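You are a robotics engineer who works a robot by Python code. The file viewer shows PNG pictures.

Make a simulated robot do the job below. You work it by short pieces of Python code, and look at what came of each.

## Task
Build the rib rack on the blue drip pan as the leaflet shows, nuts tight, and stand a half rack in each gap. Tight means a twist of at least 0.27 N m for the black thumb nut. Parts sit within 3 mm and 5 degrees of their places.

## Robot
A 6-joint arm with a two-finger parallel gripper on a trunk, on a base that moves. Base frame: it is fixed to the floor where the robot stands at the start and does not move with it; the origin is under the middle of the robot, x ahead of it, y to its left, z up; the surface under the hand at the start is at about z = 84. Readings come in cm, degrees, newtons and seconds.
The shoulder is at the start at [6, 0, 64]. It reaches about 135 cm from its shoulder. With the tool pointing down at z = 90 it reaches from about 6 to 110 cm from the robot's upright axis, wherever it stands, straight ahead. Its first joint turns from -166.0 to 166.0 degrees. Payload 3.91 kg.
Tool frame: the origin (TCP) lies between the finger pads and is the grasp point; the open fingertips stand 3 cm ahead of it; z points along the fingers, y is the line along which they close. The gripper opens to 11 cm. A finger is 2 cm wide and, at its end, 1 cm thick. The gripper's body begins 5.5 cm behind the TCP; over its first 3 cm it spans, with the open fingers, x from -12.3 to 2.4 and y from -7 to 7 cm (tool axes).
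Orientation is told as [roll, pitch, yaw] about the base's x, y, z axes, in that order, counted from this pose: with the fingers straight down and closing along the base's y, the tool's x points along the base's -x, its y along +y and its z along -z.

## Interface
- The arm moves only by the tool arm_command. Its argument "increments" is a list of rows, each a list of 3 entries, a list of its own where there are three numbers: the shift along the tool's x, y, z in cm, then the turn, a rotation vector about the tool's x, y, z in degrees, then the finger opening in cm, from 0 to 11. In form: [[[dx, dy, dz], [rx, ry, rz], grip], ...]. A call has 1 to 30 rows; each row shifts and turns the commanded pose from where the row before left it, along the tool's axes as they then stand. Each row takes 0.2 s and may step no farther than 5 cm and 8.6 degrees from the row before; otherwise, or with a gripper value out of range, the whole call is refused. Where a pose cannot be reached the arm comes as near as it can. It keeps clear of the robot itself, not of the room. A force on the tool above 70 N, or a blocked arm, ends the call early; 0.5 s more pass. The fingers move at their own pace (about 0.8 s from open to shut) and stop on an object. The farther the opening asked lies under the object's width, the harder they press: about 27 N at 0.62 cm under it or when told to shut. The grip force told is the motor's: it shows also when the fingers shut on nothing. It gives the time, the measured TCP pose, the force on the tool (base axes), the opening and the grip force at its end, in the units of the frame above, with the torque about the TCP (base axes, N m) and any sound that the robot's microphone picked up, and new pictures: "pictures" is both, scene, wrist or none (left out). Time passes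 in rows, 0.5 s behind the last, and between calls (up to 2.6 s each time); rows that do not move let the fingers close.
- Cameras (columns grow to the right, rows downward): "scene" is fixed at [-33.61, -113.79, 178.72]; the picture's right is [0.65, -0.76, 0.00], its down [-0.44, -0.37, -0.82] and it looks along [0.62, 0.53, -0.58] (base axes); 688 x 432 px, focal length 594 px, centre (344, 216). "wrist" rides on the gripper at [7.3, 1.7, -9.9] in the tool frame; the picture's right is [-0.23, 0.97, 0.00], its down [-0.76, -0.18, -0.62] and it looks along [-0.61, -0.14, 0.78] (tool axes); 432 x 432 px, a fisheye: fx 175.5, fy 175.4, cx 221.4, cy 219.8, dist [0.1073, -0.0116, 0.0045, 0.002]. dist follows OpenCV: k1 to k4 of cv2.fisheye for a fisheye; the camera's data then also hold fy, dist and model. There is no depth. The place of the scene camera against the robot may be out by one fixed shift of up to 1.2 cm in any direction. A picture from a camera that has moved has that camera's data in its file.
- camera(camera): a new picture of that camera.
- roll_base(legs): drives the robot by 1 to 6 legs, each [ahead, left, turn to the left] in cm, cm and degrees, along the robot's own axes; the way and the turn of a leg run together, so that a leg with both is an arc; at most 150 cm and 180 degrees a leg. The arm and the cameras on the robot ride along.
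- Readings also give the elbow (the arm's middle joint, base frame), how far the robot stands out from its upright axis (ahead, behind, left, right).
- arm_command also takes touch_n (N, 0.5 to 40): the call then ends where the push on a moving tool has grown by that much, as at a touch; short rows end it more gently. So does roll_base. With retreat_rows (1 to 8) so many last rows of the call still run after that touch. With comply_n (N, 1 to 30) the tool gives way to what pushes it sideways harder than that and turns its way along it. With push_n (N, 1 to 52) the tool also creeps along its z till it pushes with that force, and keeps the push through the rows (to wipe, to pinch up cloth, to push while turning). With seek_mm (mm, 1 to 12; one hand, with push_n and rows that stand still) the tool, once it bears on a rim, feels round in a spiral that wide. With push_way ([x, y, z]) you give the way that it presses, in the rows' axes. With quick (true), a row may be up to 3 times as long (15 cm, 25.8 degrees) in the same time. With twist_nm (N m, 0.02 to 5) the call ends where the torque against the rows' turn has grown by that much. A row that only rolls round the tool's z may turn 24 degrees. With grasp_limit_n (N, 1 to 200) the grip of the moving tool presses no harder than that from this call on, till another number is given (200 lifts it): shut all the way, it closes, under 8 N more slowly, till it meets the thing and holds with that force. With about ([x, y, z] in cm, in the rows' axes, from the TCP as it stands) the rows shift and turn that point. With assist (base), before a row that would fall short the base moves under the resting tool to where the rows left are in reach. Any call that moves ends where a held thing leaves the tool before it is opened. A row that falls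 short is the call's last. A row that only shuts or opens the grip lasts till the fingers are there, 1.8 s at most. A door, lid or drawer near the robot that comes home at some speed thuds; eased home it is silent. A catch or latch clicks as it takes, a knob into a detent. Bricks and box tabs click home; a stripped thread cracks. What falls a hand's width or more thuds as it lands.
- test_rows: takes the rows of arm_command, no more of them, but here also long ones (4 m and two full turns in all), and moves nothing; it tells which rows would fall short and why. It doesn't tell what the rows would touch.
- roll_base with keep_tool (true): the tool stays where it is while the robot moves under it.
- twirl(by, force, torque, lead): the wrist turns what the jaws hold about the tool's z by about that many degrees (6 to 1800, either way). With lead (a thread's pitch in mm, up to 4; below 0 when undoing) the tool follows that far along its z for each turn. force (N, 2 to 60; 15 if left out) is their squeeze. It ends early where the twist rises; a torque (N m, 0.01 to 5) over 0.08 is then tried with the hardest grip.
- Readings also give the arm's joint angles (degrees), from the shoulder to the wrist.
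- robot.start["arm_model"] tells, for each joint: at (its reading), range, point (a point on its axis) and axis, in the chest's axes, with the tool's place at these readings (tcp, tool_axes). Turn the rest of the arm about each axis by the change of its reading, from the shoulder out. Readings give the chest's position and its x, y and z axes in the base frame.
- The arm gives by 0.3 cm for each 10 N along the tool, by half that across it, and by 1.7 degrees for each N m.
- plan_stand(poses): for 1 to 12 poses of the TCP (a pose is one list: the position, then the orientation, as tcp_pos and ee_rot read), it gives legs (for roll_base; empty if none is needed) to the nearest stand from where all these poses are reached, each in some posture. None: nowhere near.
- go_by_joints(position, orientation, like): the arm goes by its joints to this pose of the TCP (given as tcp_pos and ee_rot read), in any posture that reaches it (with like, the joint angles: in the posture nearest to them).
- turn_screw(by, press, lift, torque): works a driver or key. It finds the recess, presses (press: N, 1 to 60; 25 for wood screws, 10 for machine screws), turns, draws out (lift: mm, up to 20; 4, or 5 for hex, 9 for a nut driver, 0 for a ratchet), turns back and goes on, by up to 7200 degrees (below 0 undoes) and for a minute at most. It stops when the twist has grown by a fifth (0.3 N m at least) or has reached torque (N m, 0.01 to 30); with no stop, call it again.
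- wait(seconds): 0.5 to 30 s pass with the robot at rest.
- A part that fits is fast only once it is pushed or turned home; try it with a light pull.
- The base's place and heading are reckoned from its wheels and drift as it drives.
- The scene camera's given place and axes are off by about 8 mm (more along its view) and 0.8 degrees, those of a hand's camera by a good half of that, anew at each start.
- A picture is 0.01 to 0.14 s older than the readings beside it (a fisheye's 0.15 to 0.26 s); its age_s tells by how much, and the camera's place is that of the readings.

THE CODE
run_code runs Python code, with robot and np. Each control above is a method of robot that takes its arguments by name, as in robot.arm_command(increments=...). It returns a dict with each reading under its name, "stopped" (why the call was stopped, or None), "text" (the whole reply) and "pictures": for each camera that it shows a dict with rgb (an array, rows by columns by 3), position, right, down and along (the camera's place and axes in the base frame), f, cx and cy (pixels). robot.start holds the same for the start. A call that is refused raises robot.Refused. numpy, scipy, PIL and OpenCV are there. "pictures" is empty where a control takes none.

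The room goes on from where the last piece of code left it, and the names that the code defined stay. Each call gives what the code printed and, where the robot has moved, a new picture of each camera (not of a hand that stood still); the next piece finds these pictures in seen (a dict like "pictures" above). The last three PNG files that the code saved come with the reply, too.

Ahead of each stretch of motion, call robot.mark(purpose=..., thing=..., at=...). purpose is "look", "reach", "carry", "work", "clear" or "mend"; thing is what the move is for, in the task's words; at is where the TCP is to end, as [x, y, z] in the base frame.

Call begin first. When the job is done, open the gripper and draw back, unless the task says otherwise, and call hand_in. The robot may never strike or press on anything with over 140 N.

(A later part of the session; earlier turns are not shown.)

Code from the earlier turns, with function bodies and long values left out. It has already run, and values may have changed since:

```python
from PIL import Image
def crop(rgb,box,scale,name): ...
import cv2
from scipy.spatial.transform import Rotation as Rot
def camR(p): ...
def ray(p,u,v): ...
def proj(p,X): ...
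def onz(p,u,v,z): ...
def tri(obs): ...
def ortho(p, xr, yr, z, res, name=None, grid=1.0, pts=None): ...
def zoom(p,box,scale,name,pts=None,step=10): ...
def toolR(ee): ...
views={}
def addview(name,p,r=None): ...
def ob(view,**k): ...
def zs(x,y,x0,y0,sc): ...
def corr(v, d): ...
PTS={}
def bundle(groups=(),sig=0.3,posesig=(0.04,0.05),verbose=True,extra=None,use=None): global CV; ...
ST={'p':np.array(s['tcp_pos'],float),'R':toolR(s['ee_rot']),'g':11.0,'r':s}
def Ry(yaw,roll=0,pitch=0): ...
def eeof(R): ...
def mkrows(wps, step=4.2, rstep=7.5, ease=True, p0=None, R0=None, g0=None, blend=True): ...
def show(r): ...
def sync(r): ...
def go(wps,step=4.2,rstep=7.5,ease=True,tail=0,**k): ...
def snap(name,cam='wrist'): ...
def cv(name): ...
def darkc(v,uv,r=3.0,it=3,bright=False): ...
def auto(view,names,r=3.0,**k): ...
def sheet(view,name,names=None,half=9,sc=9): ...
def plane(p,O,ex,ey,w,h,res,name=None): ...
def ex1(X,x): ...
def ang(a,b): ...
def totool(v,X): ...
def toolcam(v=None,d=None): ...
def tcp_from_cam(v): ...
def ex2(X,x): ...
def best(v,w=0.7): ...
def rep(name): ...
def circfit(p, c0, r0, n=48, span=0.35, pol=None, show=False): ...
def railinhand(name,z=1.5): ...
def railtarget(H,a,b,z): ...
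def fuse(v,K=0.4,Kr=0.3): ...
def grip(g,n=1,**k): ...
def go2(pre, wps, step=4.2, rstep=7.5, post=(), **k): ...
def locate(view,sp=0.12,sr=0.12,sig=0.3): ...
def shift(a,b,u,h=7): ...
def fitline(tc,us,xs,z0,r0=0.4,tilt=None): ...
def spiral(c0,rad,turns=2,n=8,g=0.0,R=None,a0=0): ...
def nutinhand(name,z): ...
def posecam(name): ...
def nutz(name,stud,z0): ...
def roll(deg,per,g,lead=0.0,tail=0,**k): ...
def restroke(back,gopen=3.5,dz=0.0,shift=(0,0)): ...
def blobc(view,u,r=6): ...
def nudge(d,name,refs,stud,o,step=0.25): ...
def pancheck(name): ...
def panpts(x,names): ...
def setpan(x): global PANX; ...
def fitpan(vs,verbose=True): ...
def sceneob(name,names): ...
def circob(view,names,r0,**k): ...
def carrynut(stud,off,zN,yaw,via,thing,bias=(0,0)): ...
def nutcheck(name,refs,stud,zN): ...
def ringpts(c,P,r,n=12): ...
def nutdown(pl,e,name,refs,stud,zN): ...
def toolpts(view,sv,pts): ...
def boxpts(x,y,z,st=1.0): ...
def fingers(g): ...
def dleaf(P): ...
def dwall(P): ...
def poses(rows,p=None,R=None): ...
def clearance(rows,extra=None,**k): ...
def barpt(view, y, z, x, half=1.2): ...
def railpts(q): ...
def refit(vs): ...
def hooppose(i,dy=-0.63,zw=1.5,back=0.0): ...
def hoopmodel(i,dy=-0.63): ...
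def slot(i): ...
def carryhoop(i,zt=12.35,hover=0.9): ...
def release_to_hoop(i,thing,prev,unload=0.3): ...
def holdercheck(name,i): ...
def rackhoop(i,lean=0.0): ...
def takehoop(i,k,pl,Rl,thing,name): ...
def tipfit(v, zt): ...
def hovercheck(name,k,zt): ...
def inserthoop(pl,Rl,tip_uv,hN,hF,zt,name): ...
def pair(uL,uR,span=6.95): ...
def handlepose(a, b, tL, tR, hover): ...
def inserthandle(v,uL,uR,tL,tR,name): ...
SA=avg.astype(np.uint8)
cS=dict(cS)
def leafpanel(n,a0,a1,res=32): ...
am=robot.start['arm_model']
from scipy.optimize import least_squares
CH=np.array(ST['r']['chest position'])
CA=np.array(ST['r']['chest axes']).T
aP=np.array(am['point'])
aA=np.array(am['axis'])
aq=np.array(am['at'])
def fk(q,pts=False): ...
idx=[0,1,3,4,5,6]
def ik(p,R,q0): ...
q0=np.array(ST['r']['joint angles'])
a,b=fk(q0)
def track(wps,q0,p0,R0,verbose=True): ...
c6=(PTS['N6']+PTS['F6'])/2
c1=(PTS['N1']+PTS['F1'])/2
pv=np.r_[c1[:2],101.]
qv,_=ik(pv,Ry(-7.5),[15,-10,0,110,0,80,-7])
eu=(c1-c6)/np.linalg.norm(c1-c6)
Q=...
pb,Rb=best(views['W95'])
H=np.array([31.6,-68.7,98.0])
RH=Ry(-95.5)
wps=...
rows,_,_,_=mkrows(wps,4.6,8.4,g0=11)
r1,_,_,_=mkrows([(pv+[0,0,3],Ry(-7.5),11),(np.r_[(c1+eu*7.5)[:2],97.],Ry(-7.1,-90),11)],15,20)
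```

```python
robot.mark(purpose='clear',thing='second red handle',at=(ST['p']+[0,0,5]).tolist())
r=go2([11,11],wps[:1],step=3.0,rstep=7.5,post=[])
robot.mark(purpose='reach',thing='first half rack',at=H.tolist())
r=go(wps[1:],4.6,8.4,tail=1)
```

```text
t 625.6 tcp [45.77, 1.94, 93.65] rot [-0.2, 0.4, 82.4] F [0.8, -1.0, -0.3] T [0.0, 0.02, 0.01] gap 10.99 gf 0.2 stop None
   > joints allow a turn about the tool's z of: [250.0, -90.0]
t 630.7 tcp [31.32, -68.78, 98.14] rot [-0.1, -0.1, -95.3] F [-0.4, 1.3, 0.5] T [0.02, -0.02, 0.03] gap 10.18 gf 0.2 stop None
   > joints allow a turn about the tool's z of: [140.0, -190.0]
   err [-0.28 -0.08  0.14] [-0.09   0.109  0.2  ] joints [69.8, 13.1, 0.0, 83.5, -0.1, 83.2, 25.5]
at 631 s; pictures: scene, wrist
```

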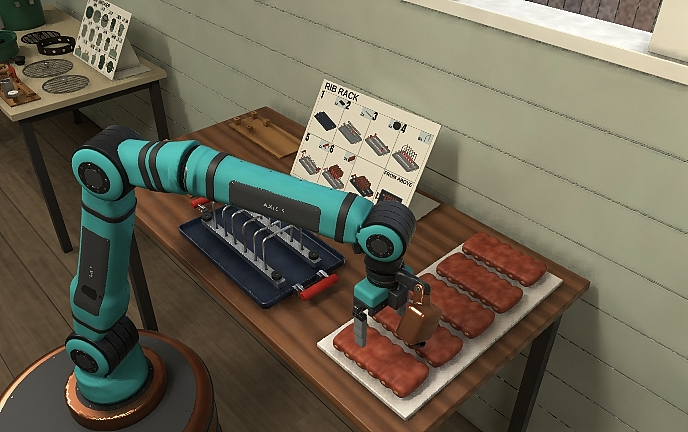

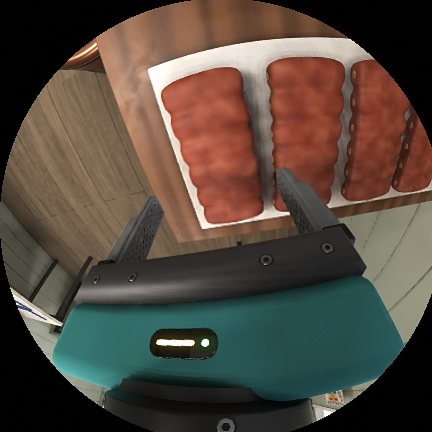

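```python
v=rep('W96'); s=snap('S96','scene')
Image.fromarray(v['rgb']).resize((1080,1080),Image.BICUBIC).save('/tmp/a.png')
ortho(cv('W96'),(22,62),(-86,-54),86.6,24,'/tmp/b.png',grid=2)
zoom(s,(170,170,360,320),7,'/tmp/c.png',step=20)
```

```text
W96 cam in tool [ 7.378  1.647 -9.856] rel cmd [ 7.295  1.367 -9.98 ]
   best [ 31.281 -68.733  98.094] [ -0.094  -0.094 -95.369]  minus cmd [-0.319 -0.033  0.094]
at 631 s; pictures: a.png, b.png, c.png
```

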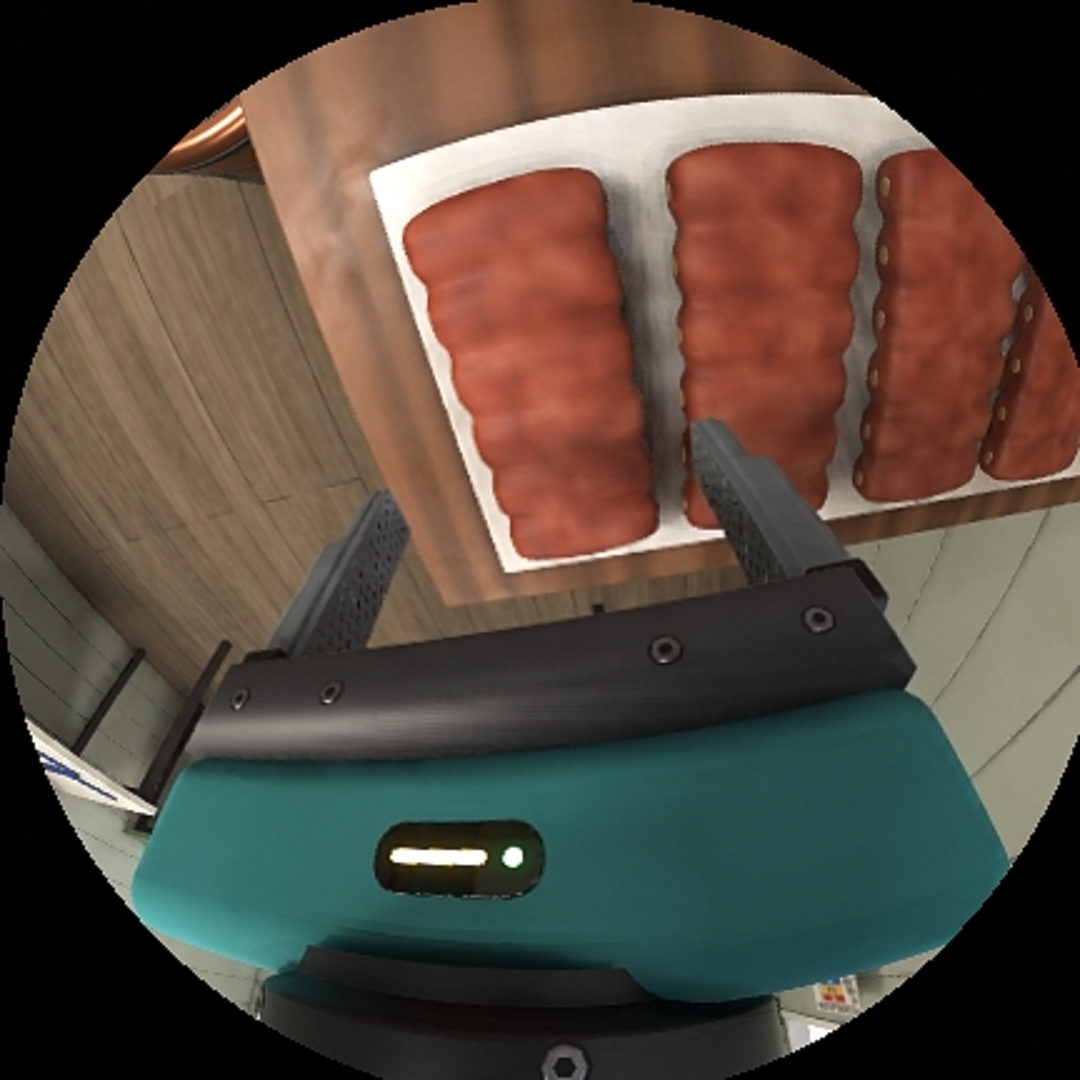

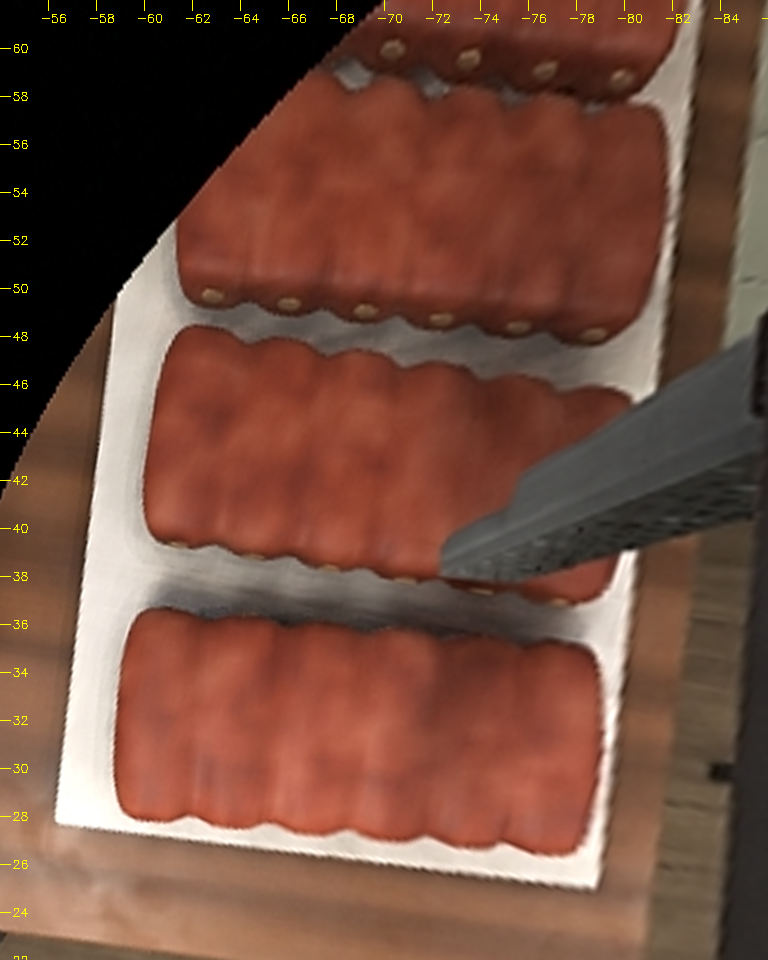

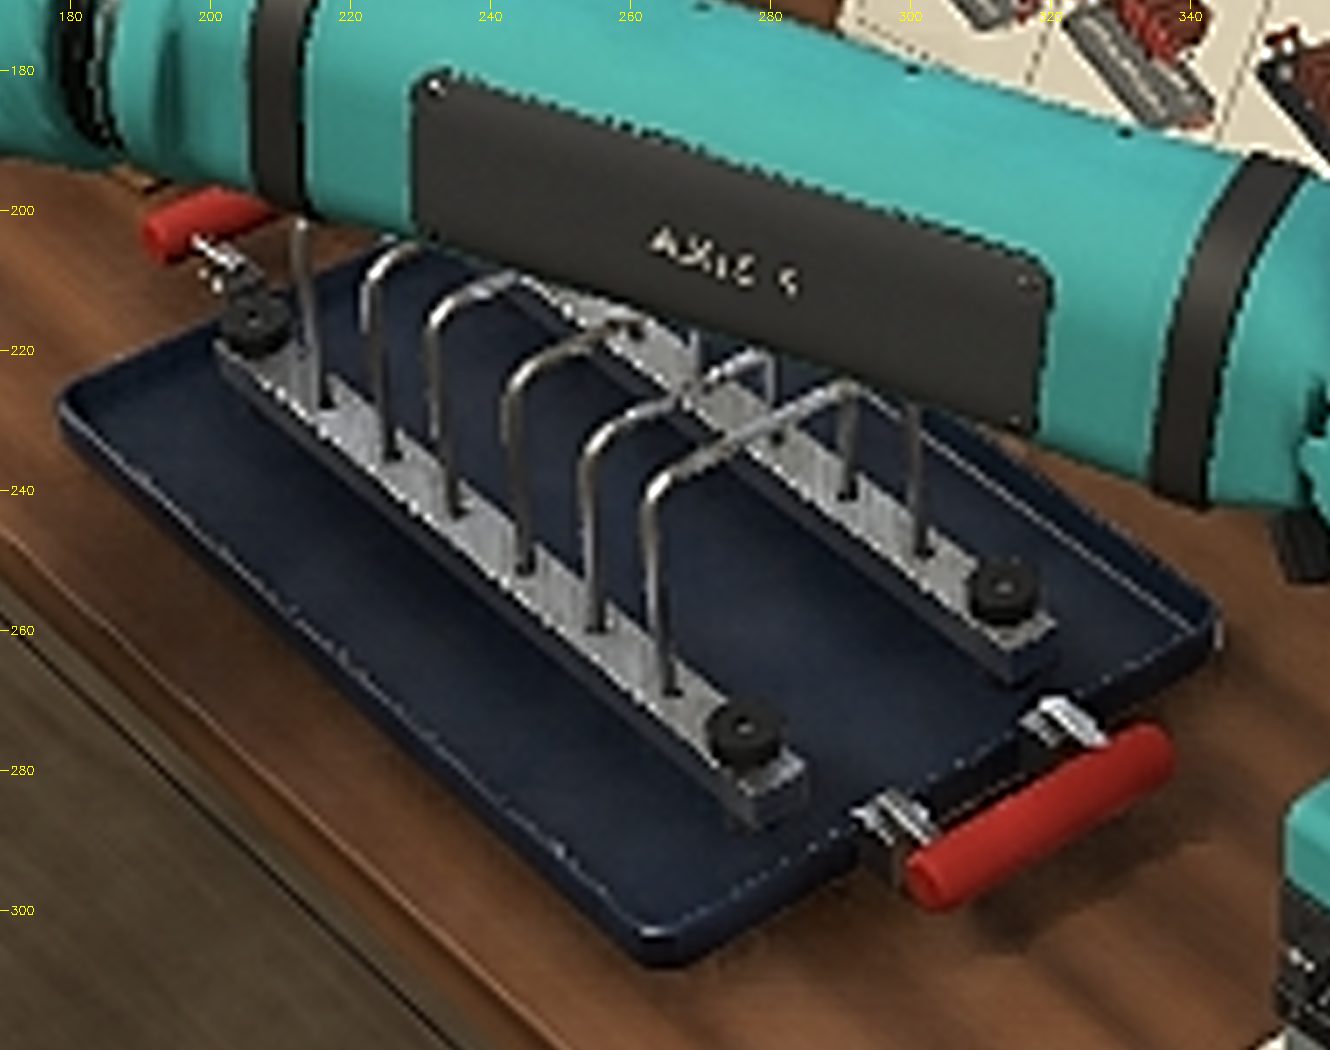

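```python
cW=cv('W96')
f25=lambda x,y:((x+0.5)/2.5-0.5,(y+0.5)/2.5-0.5)
f5=lambda x,y:(305+x/5,220+y/5)
for a,b in zip([(512,374),(568,410),(624,447),(683,486),(743,526),(804,566),(58,619),(500,988)],[(885,186),(884,255),(880,320),(874,378),(866,431),(859,478),(369,175),(505,572)]):
    X,e=tri([(cS,*f5(*a)),(cW,*f25(*b))]); print(X,np.round(e,1).tolist())
def redmask(rgb):
    f=cv2.GaussianBlur(rgb.astype(np.float32),(0,0),0.6); return (f[...,0]-0.5*(f[...,1]+f[...,2]))/(f.sum(-1)+20)
Image.fromarray(np.clip(redmask(cW['rgb'])*700,0,255).astype(np.uint8)).resize((864,864)).save('/tmp/a.png')
Image.fromarray(np.clip(redmask(SA)*700,0,255).astype(np.uint8)).resize((1376,864)).save('/tmp/b.png')
```

```text
[ 49.371 -62.83   87.176] [[-0.2, 0.3], [0.7, 0.0]]
[ 49.16  -65.98   87.074] [[-0.3, 0.4], [0.9, 0.1]]
[ 48.828 -69.137  87.086] [[-0.3, 0.4], [0.8, 0.1]]
[ 48.632 -72.293  86.926] [[-0.3, 0.4], [0.9, 0.2]]
[ 48.331 -75.469  86.859] [[-0.4, 0.5], [0.9, 0.2]]
[ 48.064 -78.609  86.854] [[-0.3, 0.4], [0.7, 0.2]]
[ 27.143 -55.752  84.803] [[0.6, 0.3], [-0.9, -0.9]]
[ 24.332 -80.088  84.957] [[-0.1, -0.0], [0.0, 0.0]]
at 631 s; pictures: a.png, b.png
```

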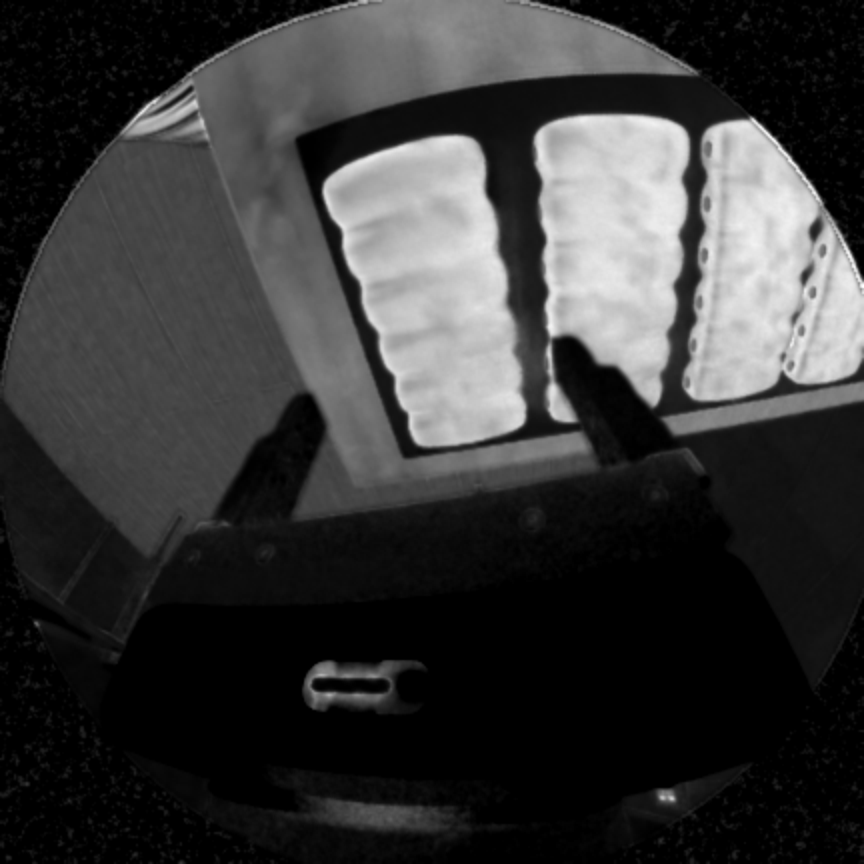

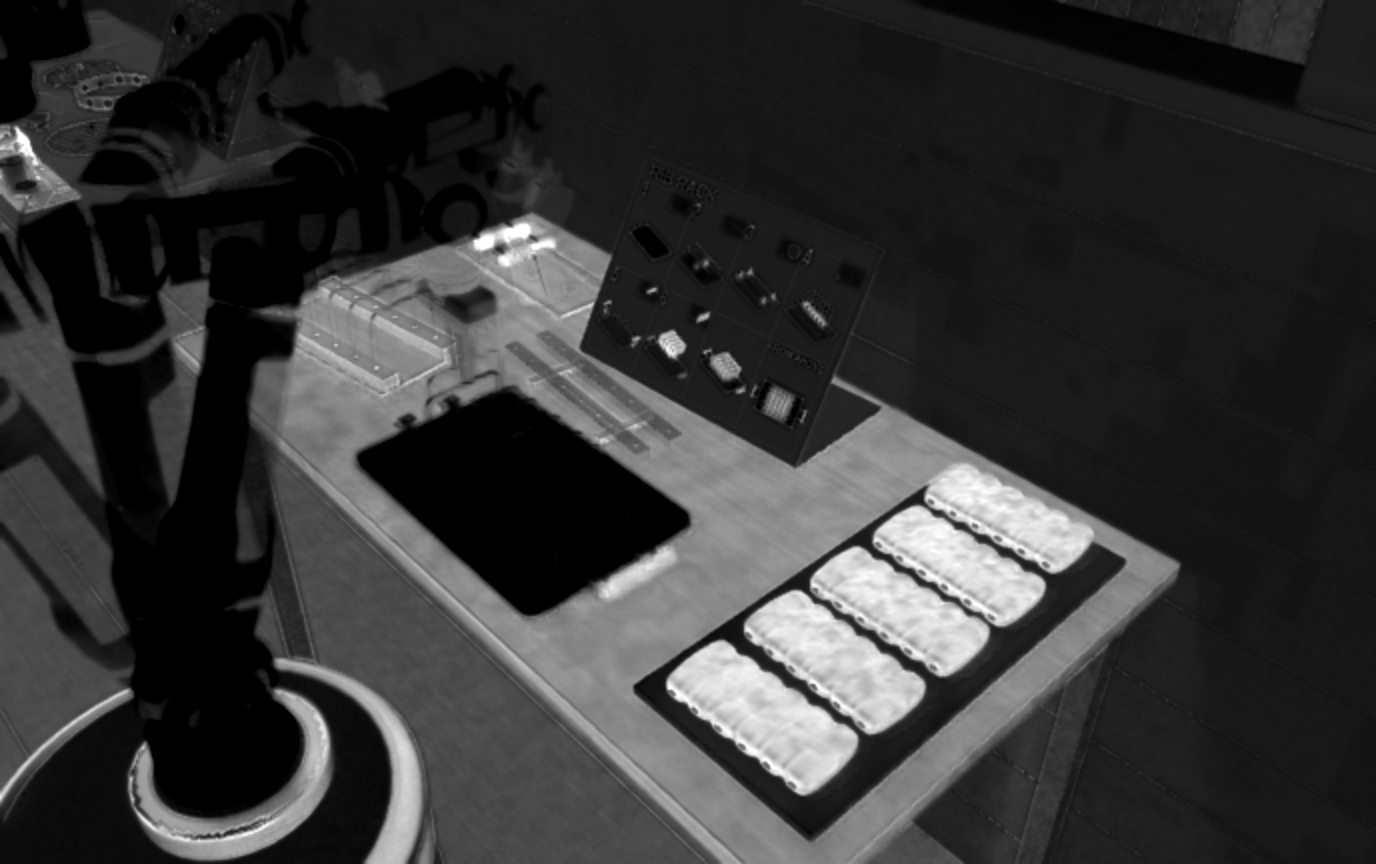

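```python
def look(c,target,fov,size=700,up=(0,0,1)):
    a=np.array(target,float)-c['position']; a/=np.linalg.norm(a); rr=np.cross(a,up); rr/=np.linalg.norm(rr); dd=np.cross(a,rr)
    t=np.tan(np.radians(fov/2)); u,v=np.meshgrid(np.linspace(-t,t,size),np.linspace(-t,t,size))
    uv=proj(c,c['position']+a+u[...,None]*rr+v[...,None]*dd).astype(np.float32)
    return cv2.remap(c['rgb'],uv[...,0],uv[...,1],cv2.INTER_CUBIC)
Image.fromarray(np.vstack([np.hstack([look(cv('W60'),(37,-62,86),50),look(cv('W59'),(37,-62,86),50)]),np.hstack([look(cv('W89'),(62,-66,86),40),look(cv('W96'),(50,-70,86),60)])])).save('/tmp/a.png')
zoom(SA,(380,330,480,420),12,'/tmp/b.png')
```

```text
at 631 s; pictures: a.png, b.png
```

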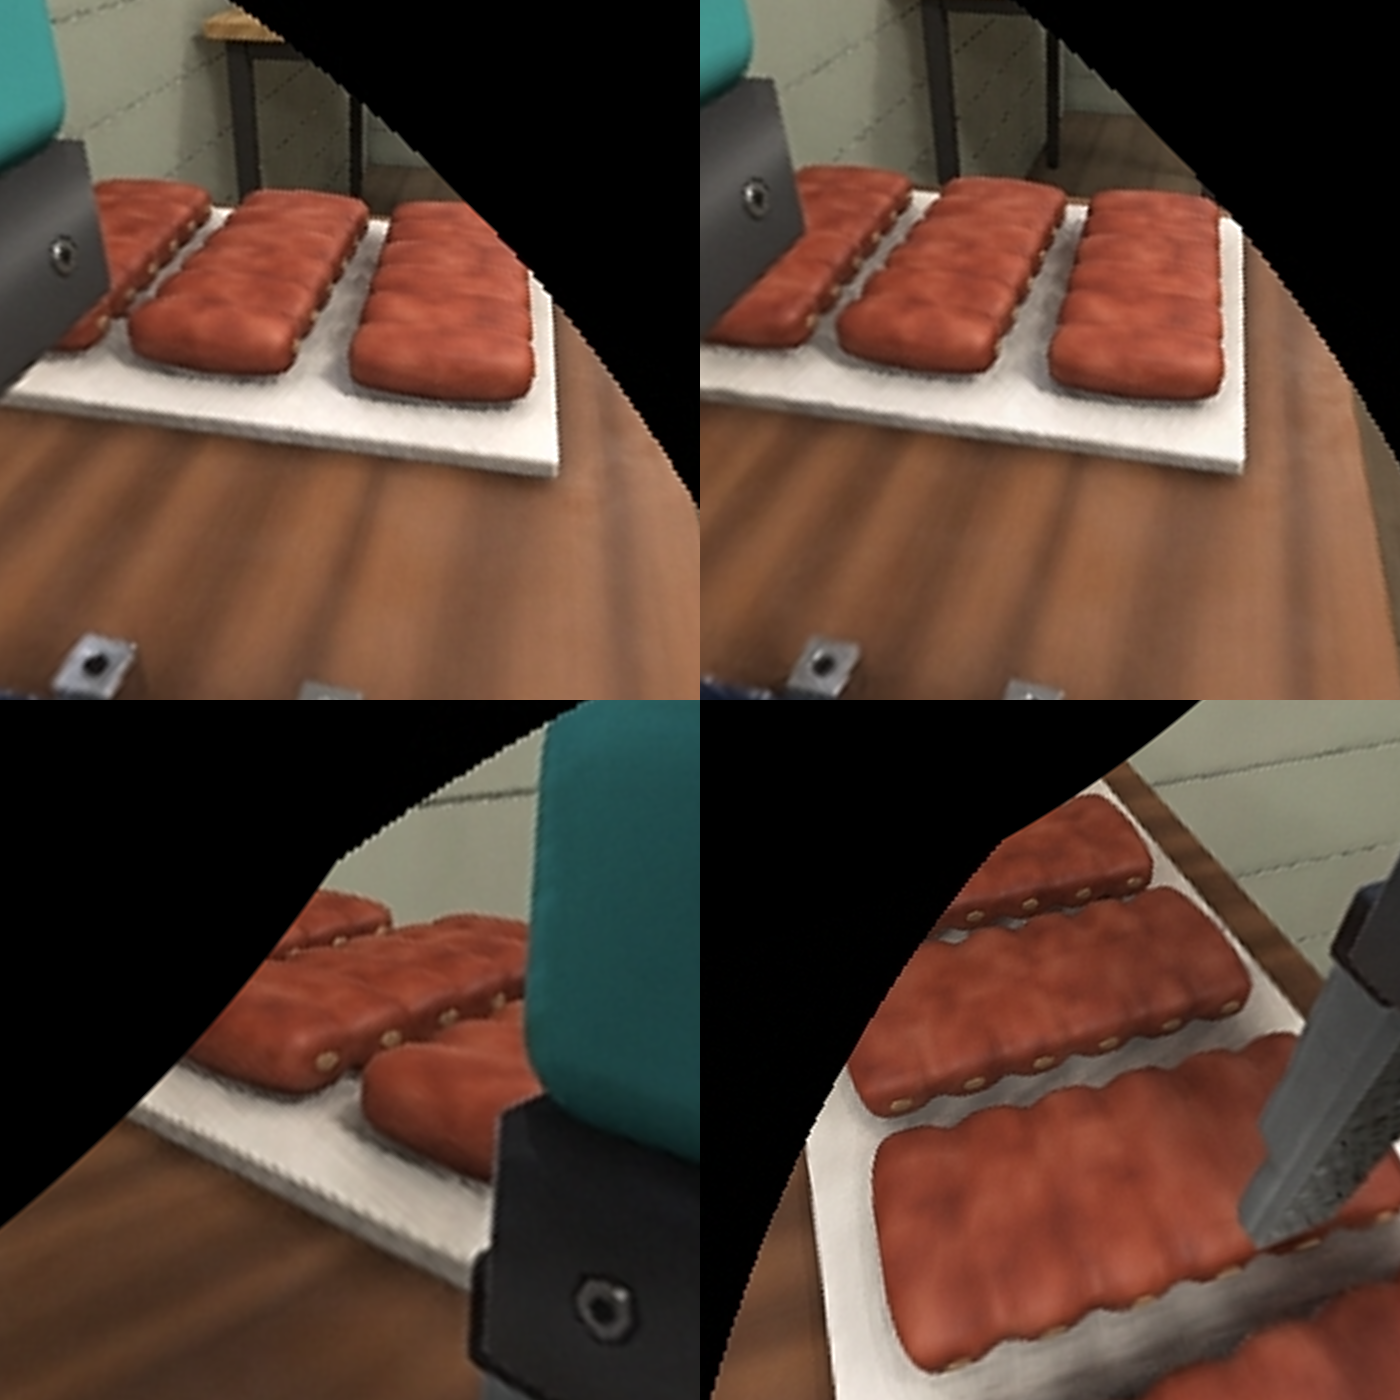

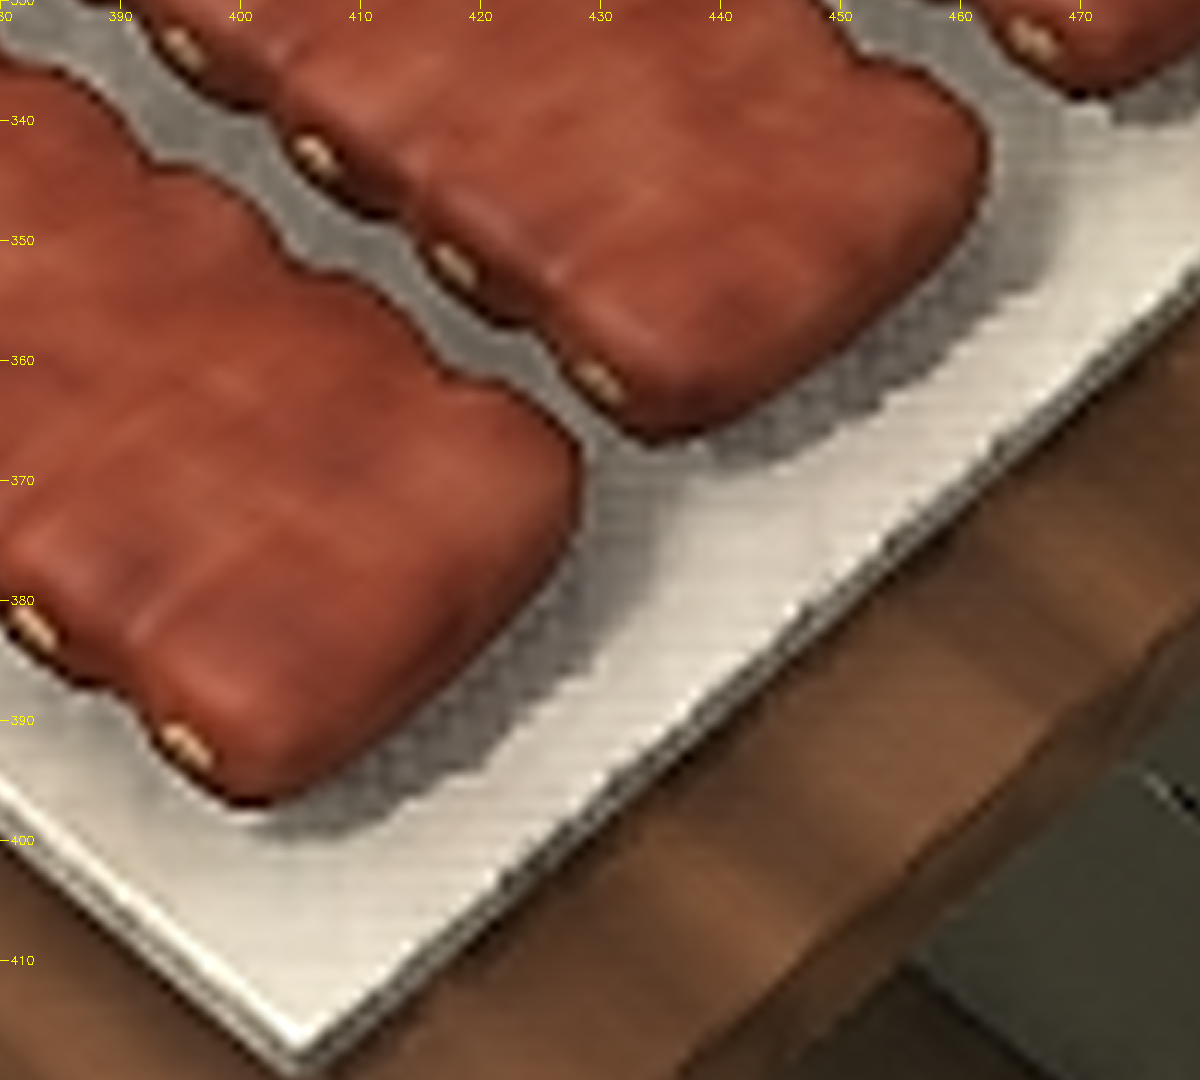

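```python
from scipy import ndimage as ndi
def ribcontour(c,seed,thr=None,up=4,excl=None,er=0):
    m=redmask(c['rgb']); M=cv2.resize(m,None,fx=up,fy=up,interpolation=cv2.INTER_CUBIC)
    s=(int((seed[1]+0.5)*up),int((seed[0]+0.5)*up))
    if thr is None: thr=0.55*np.median(M[s[0]-12:s[0]+12,s[1]-12:s[1]+12])
    B=ndi.binary_opening(M>thr,iterations=2); L,_=ndi.label(B); B=ndi.binary_fill_holes(L==L[s])
    cs,_=cv2.findContours(B.astype(np.uint8),cv2.RETR_EXTERNAL,cv2.CHAIN_APPROX_NONE); k=max(cs,key=len)[:,0,:].astype(float)
    return (k+0.5)/up-0.5
def rays(c,uv):
    return np.array([ray(c,u,v) for u,v in uv])
def tangents(c,uv,n=48):
    D=rays(c,uv[::2]); a=D.mean(0); a/=np.linalg.norm(a); e1=np.cross(a,[0.3,0.2,1]); e1/=np.linalg.norm(e1); e2=np.cross(a,e1)
    g=np.c_[D@e1,D@e2]/(D@a)[:,None]; out=[]
    for t in np.linspace(0,2*np.pi,n,endpoint=False):
        w=np.array([np.cos(t),np.sin(t)]); k=np.argmax(g@w); h=g[k]@w; N=w[0]*e1+w[1]*e2-h*a; N/=np.linalg.norm(N); out.append((N,N@c['position'],uv[::2][k]))
    return out
cS0=dict(cv('S0')); cS0['rgb']=SA
C1={}
ims=[]
for nm,c in [('W96',cv('W96')),('S',cS0),('W59',cv('W59')),('W60',cv('W60'))]:
    o=cv2.resize(c['rgb'],None,fx=3,fy=3,interpolation=cv2.INTER_CUBIC)
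    for i,P in enumerate([(31.6,-66,88),(42.7,-66,88)]):
        uv=ribcontour(c,proj(c,np.array(P))); C1[nm,i]=(c,uv)
        for u in uv: o[int(u[1]*3+1),int(u[0]*3+1)]=(0,255,0)
    cc=proj(c,np.array([37,-68,87.]))*3; x0=int(np.clip(cc[0]-330,0,o.shape[1]-660)); y0=int(np.clip(cc[1]-330,0,o.shape[0]-660)); ims.append(o[y0:y0+660,x0:x0+660])
Image.fromarray(np.vstack([np.hstack(ims[:2]),np.hstack(ims[2:])])).save('/tmp/a.png')
```

```text
at 631 s; pictures: a.png
```

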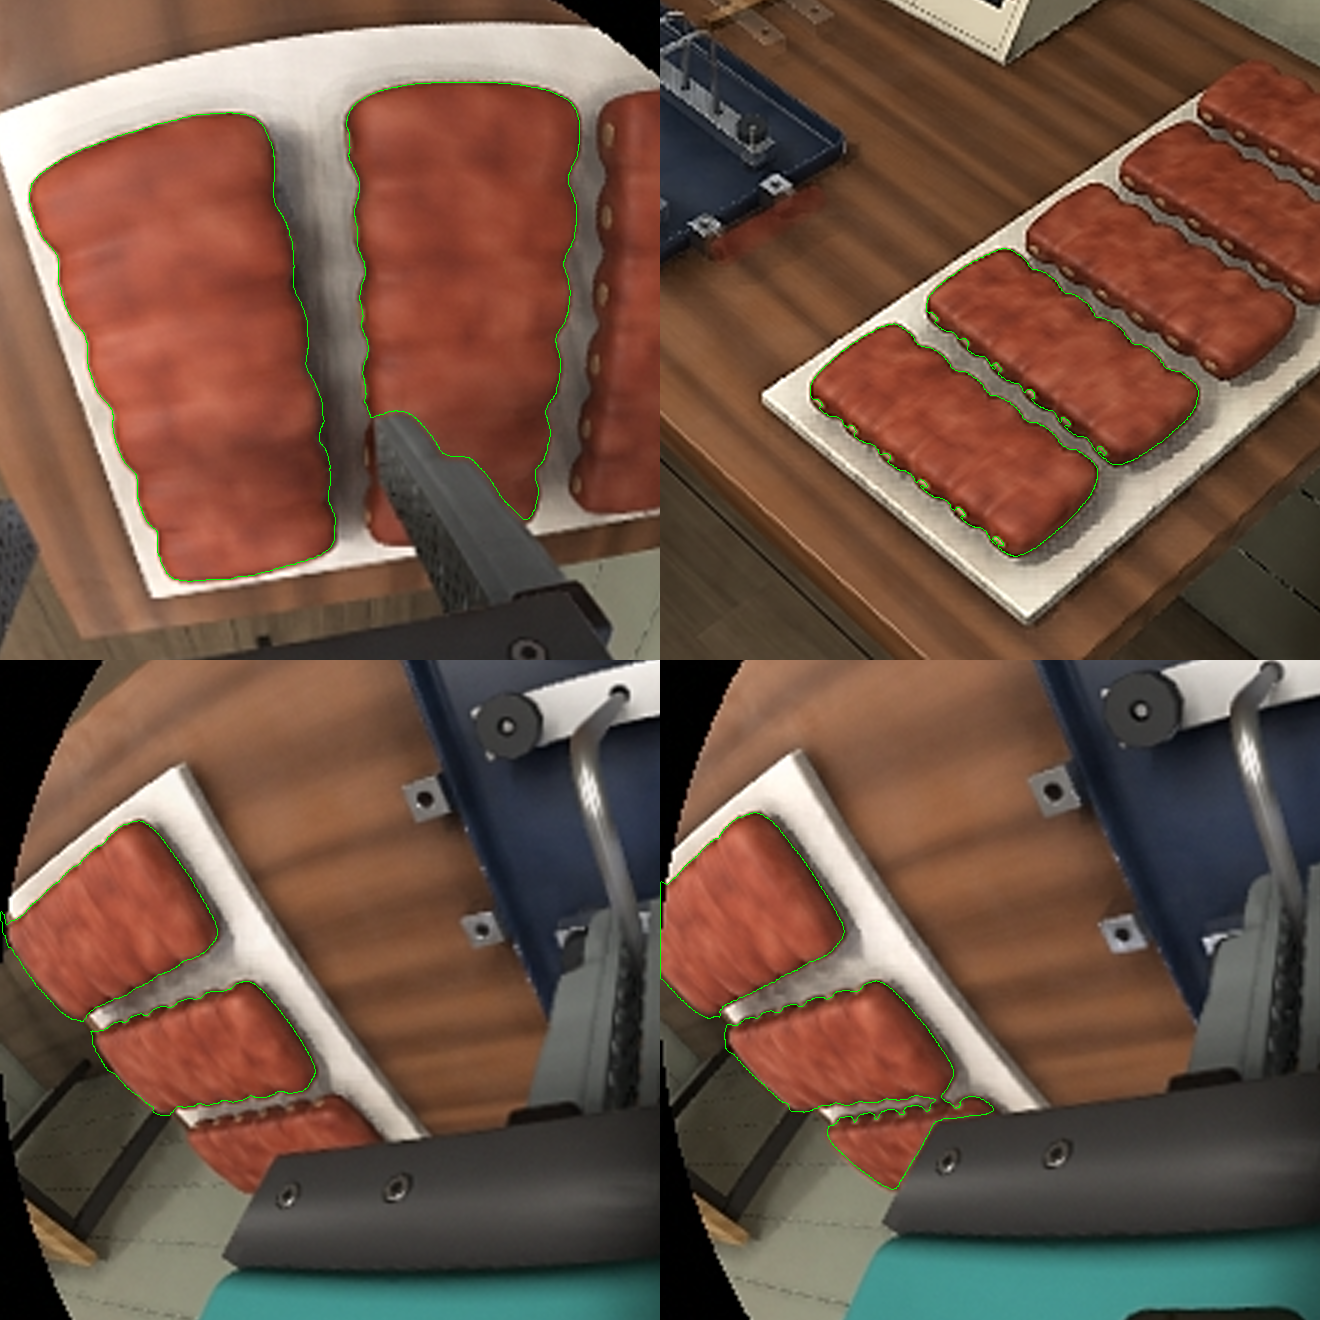

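```python
def hsup(N,c,Rr,sh):
    # rib axes (columns of Rr): a (bone edge -> top edge), l, n ; sh: half width, half length, half thickness, rounding (bone side, top side), rounding l, thickness at top side
    W,L,T,rb,rt,rl,T2=sh; n=N@Rr
    hb=-(W-rb)*n[:,0]+(L-rl)*np.abs(n[:,1])+max(T-rb,0)*np.abs(n[:,2])+np.sqrt((rb*n[:,0])**2+(rl*n[:,1])**2+(min(rb,T)*n[:,2])**2)
    ht=(W-rt)*n[:,0]+(L-rl)*np.abs(n[:,1])+max(T2-rt,0)*np.abs(n[:,2])+np.sqrt((rt*n[:,0])**2+(rl*n[:,1])**2+(min(rt,T2)*n[:,2])**2)
    return N@c+np.maximum(hb,ht)
def tset(c,uv,keep=lambda u:True,n=48):
    t=[x for x in tangents(c,uv,n) if keep(x[2])]; return np.array([x[0] for x in t]),np.array([x[1] for x in t])
inner=lambda u: u[0]>12 and np.hypot(u[0]-221.4,u[1]-219.8)<222
TS={0:[tset(*C1['W96',0]),tset(*C1['S',0]),tset(*C1['W59',0],inner)],1:[tset(*C1['W96',1],lambda u:u[1]<150),tset(*C1['S',1]),tset(*C1['W59',1],inner)]}
def res(x,taper):
    sh=np.r_[x[7:13],x[13] if taper else x[9]]; o=[]
    for i in (0,1):
        c=np.r_[x[3*i:3*i+2],x[6]]; Rr=Rot.from_euler('yz',[x[14] if taper else 0,x[3*i+2]],degrees=True).as_matrix()
        for k,(N,d) in enumerate(TS[i]):
            off=np.r_[x[15:17],0] if k==1 else (np.r_[x[17:19],0] if k==2 else np.zeros(3))
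            o.append((hsup(N,c+off,Rr,sh)-d)*(1,0.6,0.6)[k])
    return np.r_[np.concatenate(o),x[15:19]*0.5,(x[13]-x[9])*0.01,x[14]*0.01]
for taper in (0,1):
    s_=least_squares(res,[31.6,-68.7,-5,42.7,-70,-7,86.5,4.4,9.8,1.5,0.7,1.4,1.4,1.5,0,0,0,0,0],args=(taper,),loss='soft_l1',f_scale=0.1)
    print(np.round(s_.x,2),np.sqrt(np.mean(s_.fun**2)))
```

```text
[ 31.59 -68.62  -4.55  42.45 -69.95  -9.09  86.57   4.44   9.68   1.84   2.     1.98   1.24   1.84  -0.     0.2    0.18   0.32  -0.23] 0.072545354808327
[ 31.61 -68.63  -4.5   42.48 -69.95  -9.06  86.52   4.46   9.67   1.83   1.88   1.95   1.26   1.93   1.38   0.2    0.18   0.29  -0.3 ] 0.07016598181556001
at 631 s; pictures: none, as the robot has not moved
```

```python
SH=np.array([4.45,9.68,1.7,1.7,1.8,1.25,1.7])
RIB={0:(np.array([31.60,-68.63,86.55]),-4.5),1:(np.array([42.47,-69.95,86.55]),-9.1)}
pb,Rb=best(views['W96']); ST['p']=ST['p']+0.4*(pb-ST['p'])
c,yw=RIB[0]; G=np.r_[c[:2],88.6]; RG=Ry(yw-90)
robot.mark(purpose='reach',thing='first half rack',at=G.tolist())
r=go([(G+[0,0,3.6],RG,9.9)],step=3)
```

```text
t 632.3 tcp [31.51, -68.79, 92.31] rot [-0.3, 0.0, -94.8] F [-0.2, -0.1, 0.1] T [0.0, 0.03, 0.01] gap 9.9 gf 0.1 stop None
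   > joints allow a turn about the tool's z of: [140.0, -190.0]
   err [-0.09 -0.16  0.11] [ 0.024  0.299 -0.3  ] joints [69.8, 13.7, 0.0, 88.8, -0.2, 77.3, 25.1]
at 632 s; pictures: scene, wrist
```

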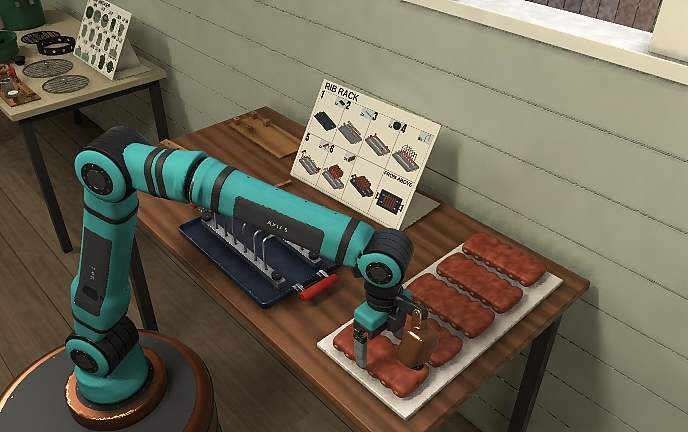

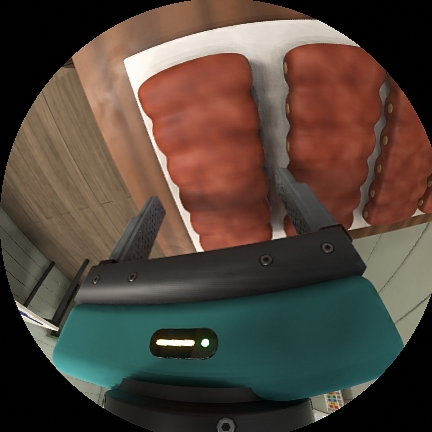

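```python
v=rep('W97'); pb,Rb=best(v)
ortho(cv('W97'),(24,50),(-82,-56),86.6,30,'/tmp/b.png',grid=2,pts=[pb+Rb@np.array([a,b,0]) for a in(-1,1) for b in(-5.95,-4.95,4.95,5.95)])
```

```text
W97 cam in tool [ 7.28   1.554 -9.948] rel cmd [  7.105   1.567 -10.05 ]
   best [ 31.406 -68.809  92.33 ] [ -0.262  -0.01  -94.852]  minus cmd [-0.194 -0.179  0.13 ]
at 632 s; pictures: b.png
```

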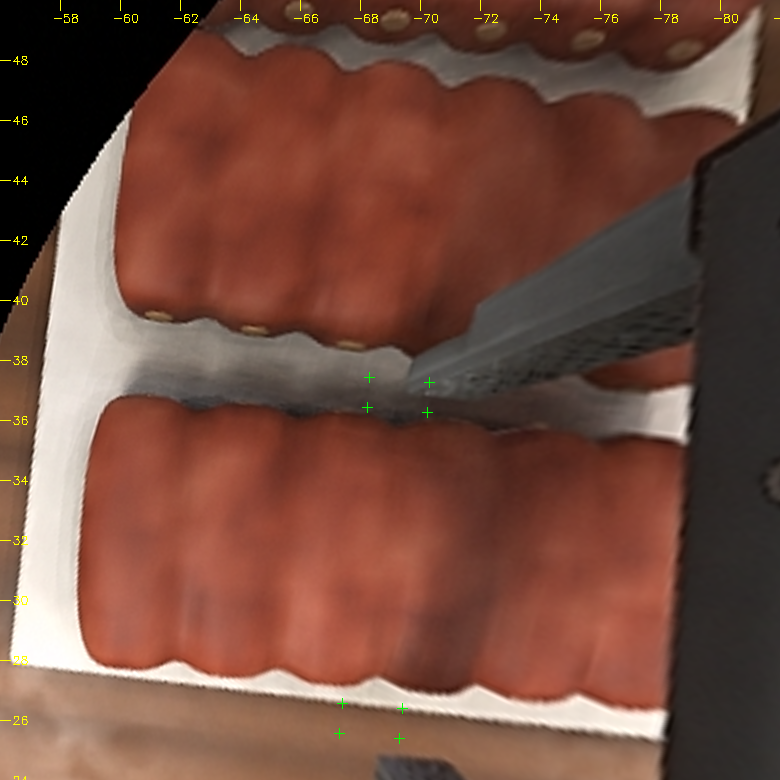

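```python
ST['p']=ST['p']+0.8*(pb-ST['p']); G=G+[0.05,0,0]
r=go([(G+[0,0,2.7],RG,9.9),(G,RG,9.9)],step=0.5,ease=False,touch_n=4,tail=2)
F0=np.array(r['mean force']) if 'mean force' in r else None
if not r['stopped']: r=grip(0.0,2)
```

```text
t 634.5 tcp [31.68, -68.55, 88.49] rot [-0.3, -0.1, -94.8] F [-0.3, 0.3, -0.2] T [-0.02, 0.01, 0.0] gap 9.9 gf 0.0 stop None
   > mean force: [-0.18, -0.13, -0.26]
   > joints allow a turn about the tool's z of: [140.0, -190.0]
   err [ 0.03  0.08 -0.11] [-0.075  0.307 -0.3  ] joints [69.4, 14.2, 0.0, 92.1, -0.2, 73.5, 25.4]
t 635.3 tcp [31.69, -68.55, 88.48] rot [-0.3, 0.0, -94.8] F [-0.9, 2.0, 3.2] T [-0.36, 0.2, -0.12] gap 8.97 gf 27.1 stop None
   > mean force: [-0.51, 0.38, 0.86]
   > joints allow a turn about the tool's z of: [140.0, -190.0]
at 635 s; pictures: scene, wrist
```

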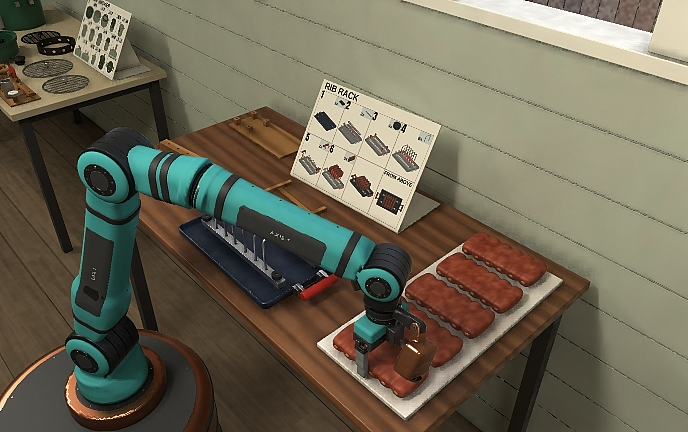

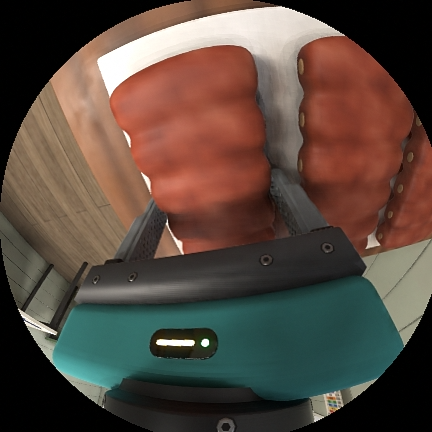

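```python
v=rep('W98')
robot.mark(purpose='carry',thing='first half rack',at=(G+[0,0,6]).tolist())
r=go([(G+[-0.2,0,2.5],None,0.0),(G+[0,1.0,7],None,0.0)],step=1.8,tail=2)
```

```text
W98 cam in tool [  7.405   1.724 -10.089] rel cmd [ 7.478  1.849 -9.96 ]
   best [ 31.709 -68.492  88.599] [ -0.273  -0.014 -94.878]  minus cmd [ 0.059  0.138 -0.001]
t 636.8 tcp [32.05, -67.6, 95.67] rot [-0.4, 0.0, -94.8] F [0.0, 0.1, -5.1] T [-0.05, -0.02, 0.0] gap 8.97 gf 26.6 stop None
   > mean force: [-0.25, 0.24, -4.78]
   > joints allow a turn about the tool's z of: [140.0, -190.0]
   err [0.4  0.03 0.07] [ 0.032  0.399 -0.3  ] joints [68.9, 12.4, 0.0, 86.9, -0.2, 80.5, 25.9]
at 637 s; pictures: scene, wrist
```

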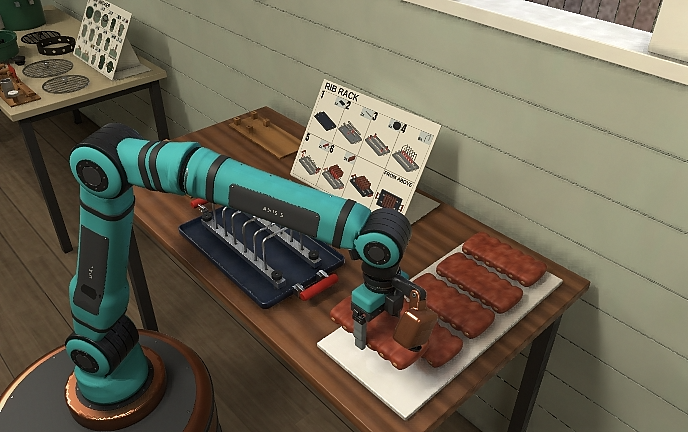

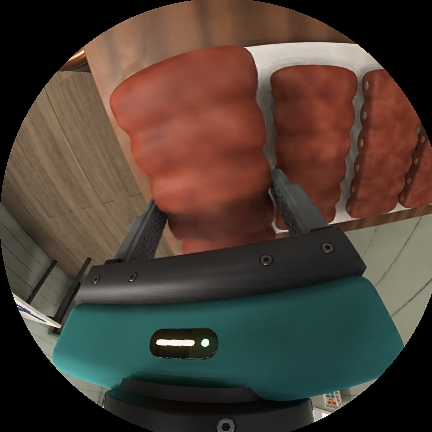

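```python
v=rep('W99'); s=snap('S99','scene')
Image.fromarray(np.hstack([cv2.resize(views[n]['rgb'],(756,756),interpolation=cv2.INTER_CUBIC) for n in ['W98','W99']])).save('/tmp/a.png')
zoom(s,(310,250,470,420),6,'/tmp/b.png',step=20)
```

```text
W99 cam in tool [ 7.406  1.727 -9.972] rel cmd [  7.458   2.232 -10.03 ]
   best [ 32.082 -67.537  95.702] [ -0.325   0.037 -94.813]  minus cmd [0.432 0.093 0.102]
at 637 s; pictures: a.png, b.png
```

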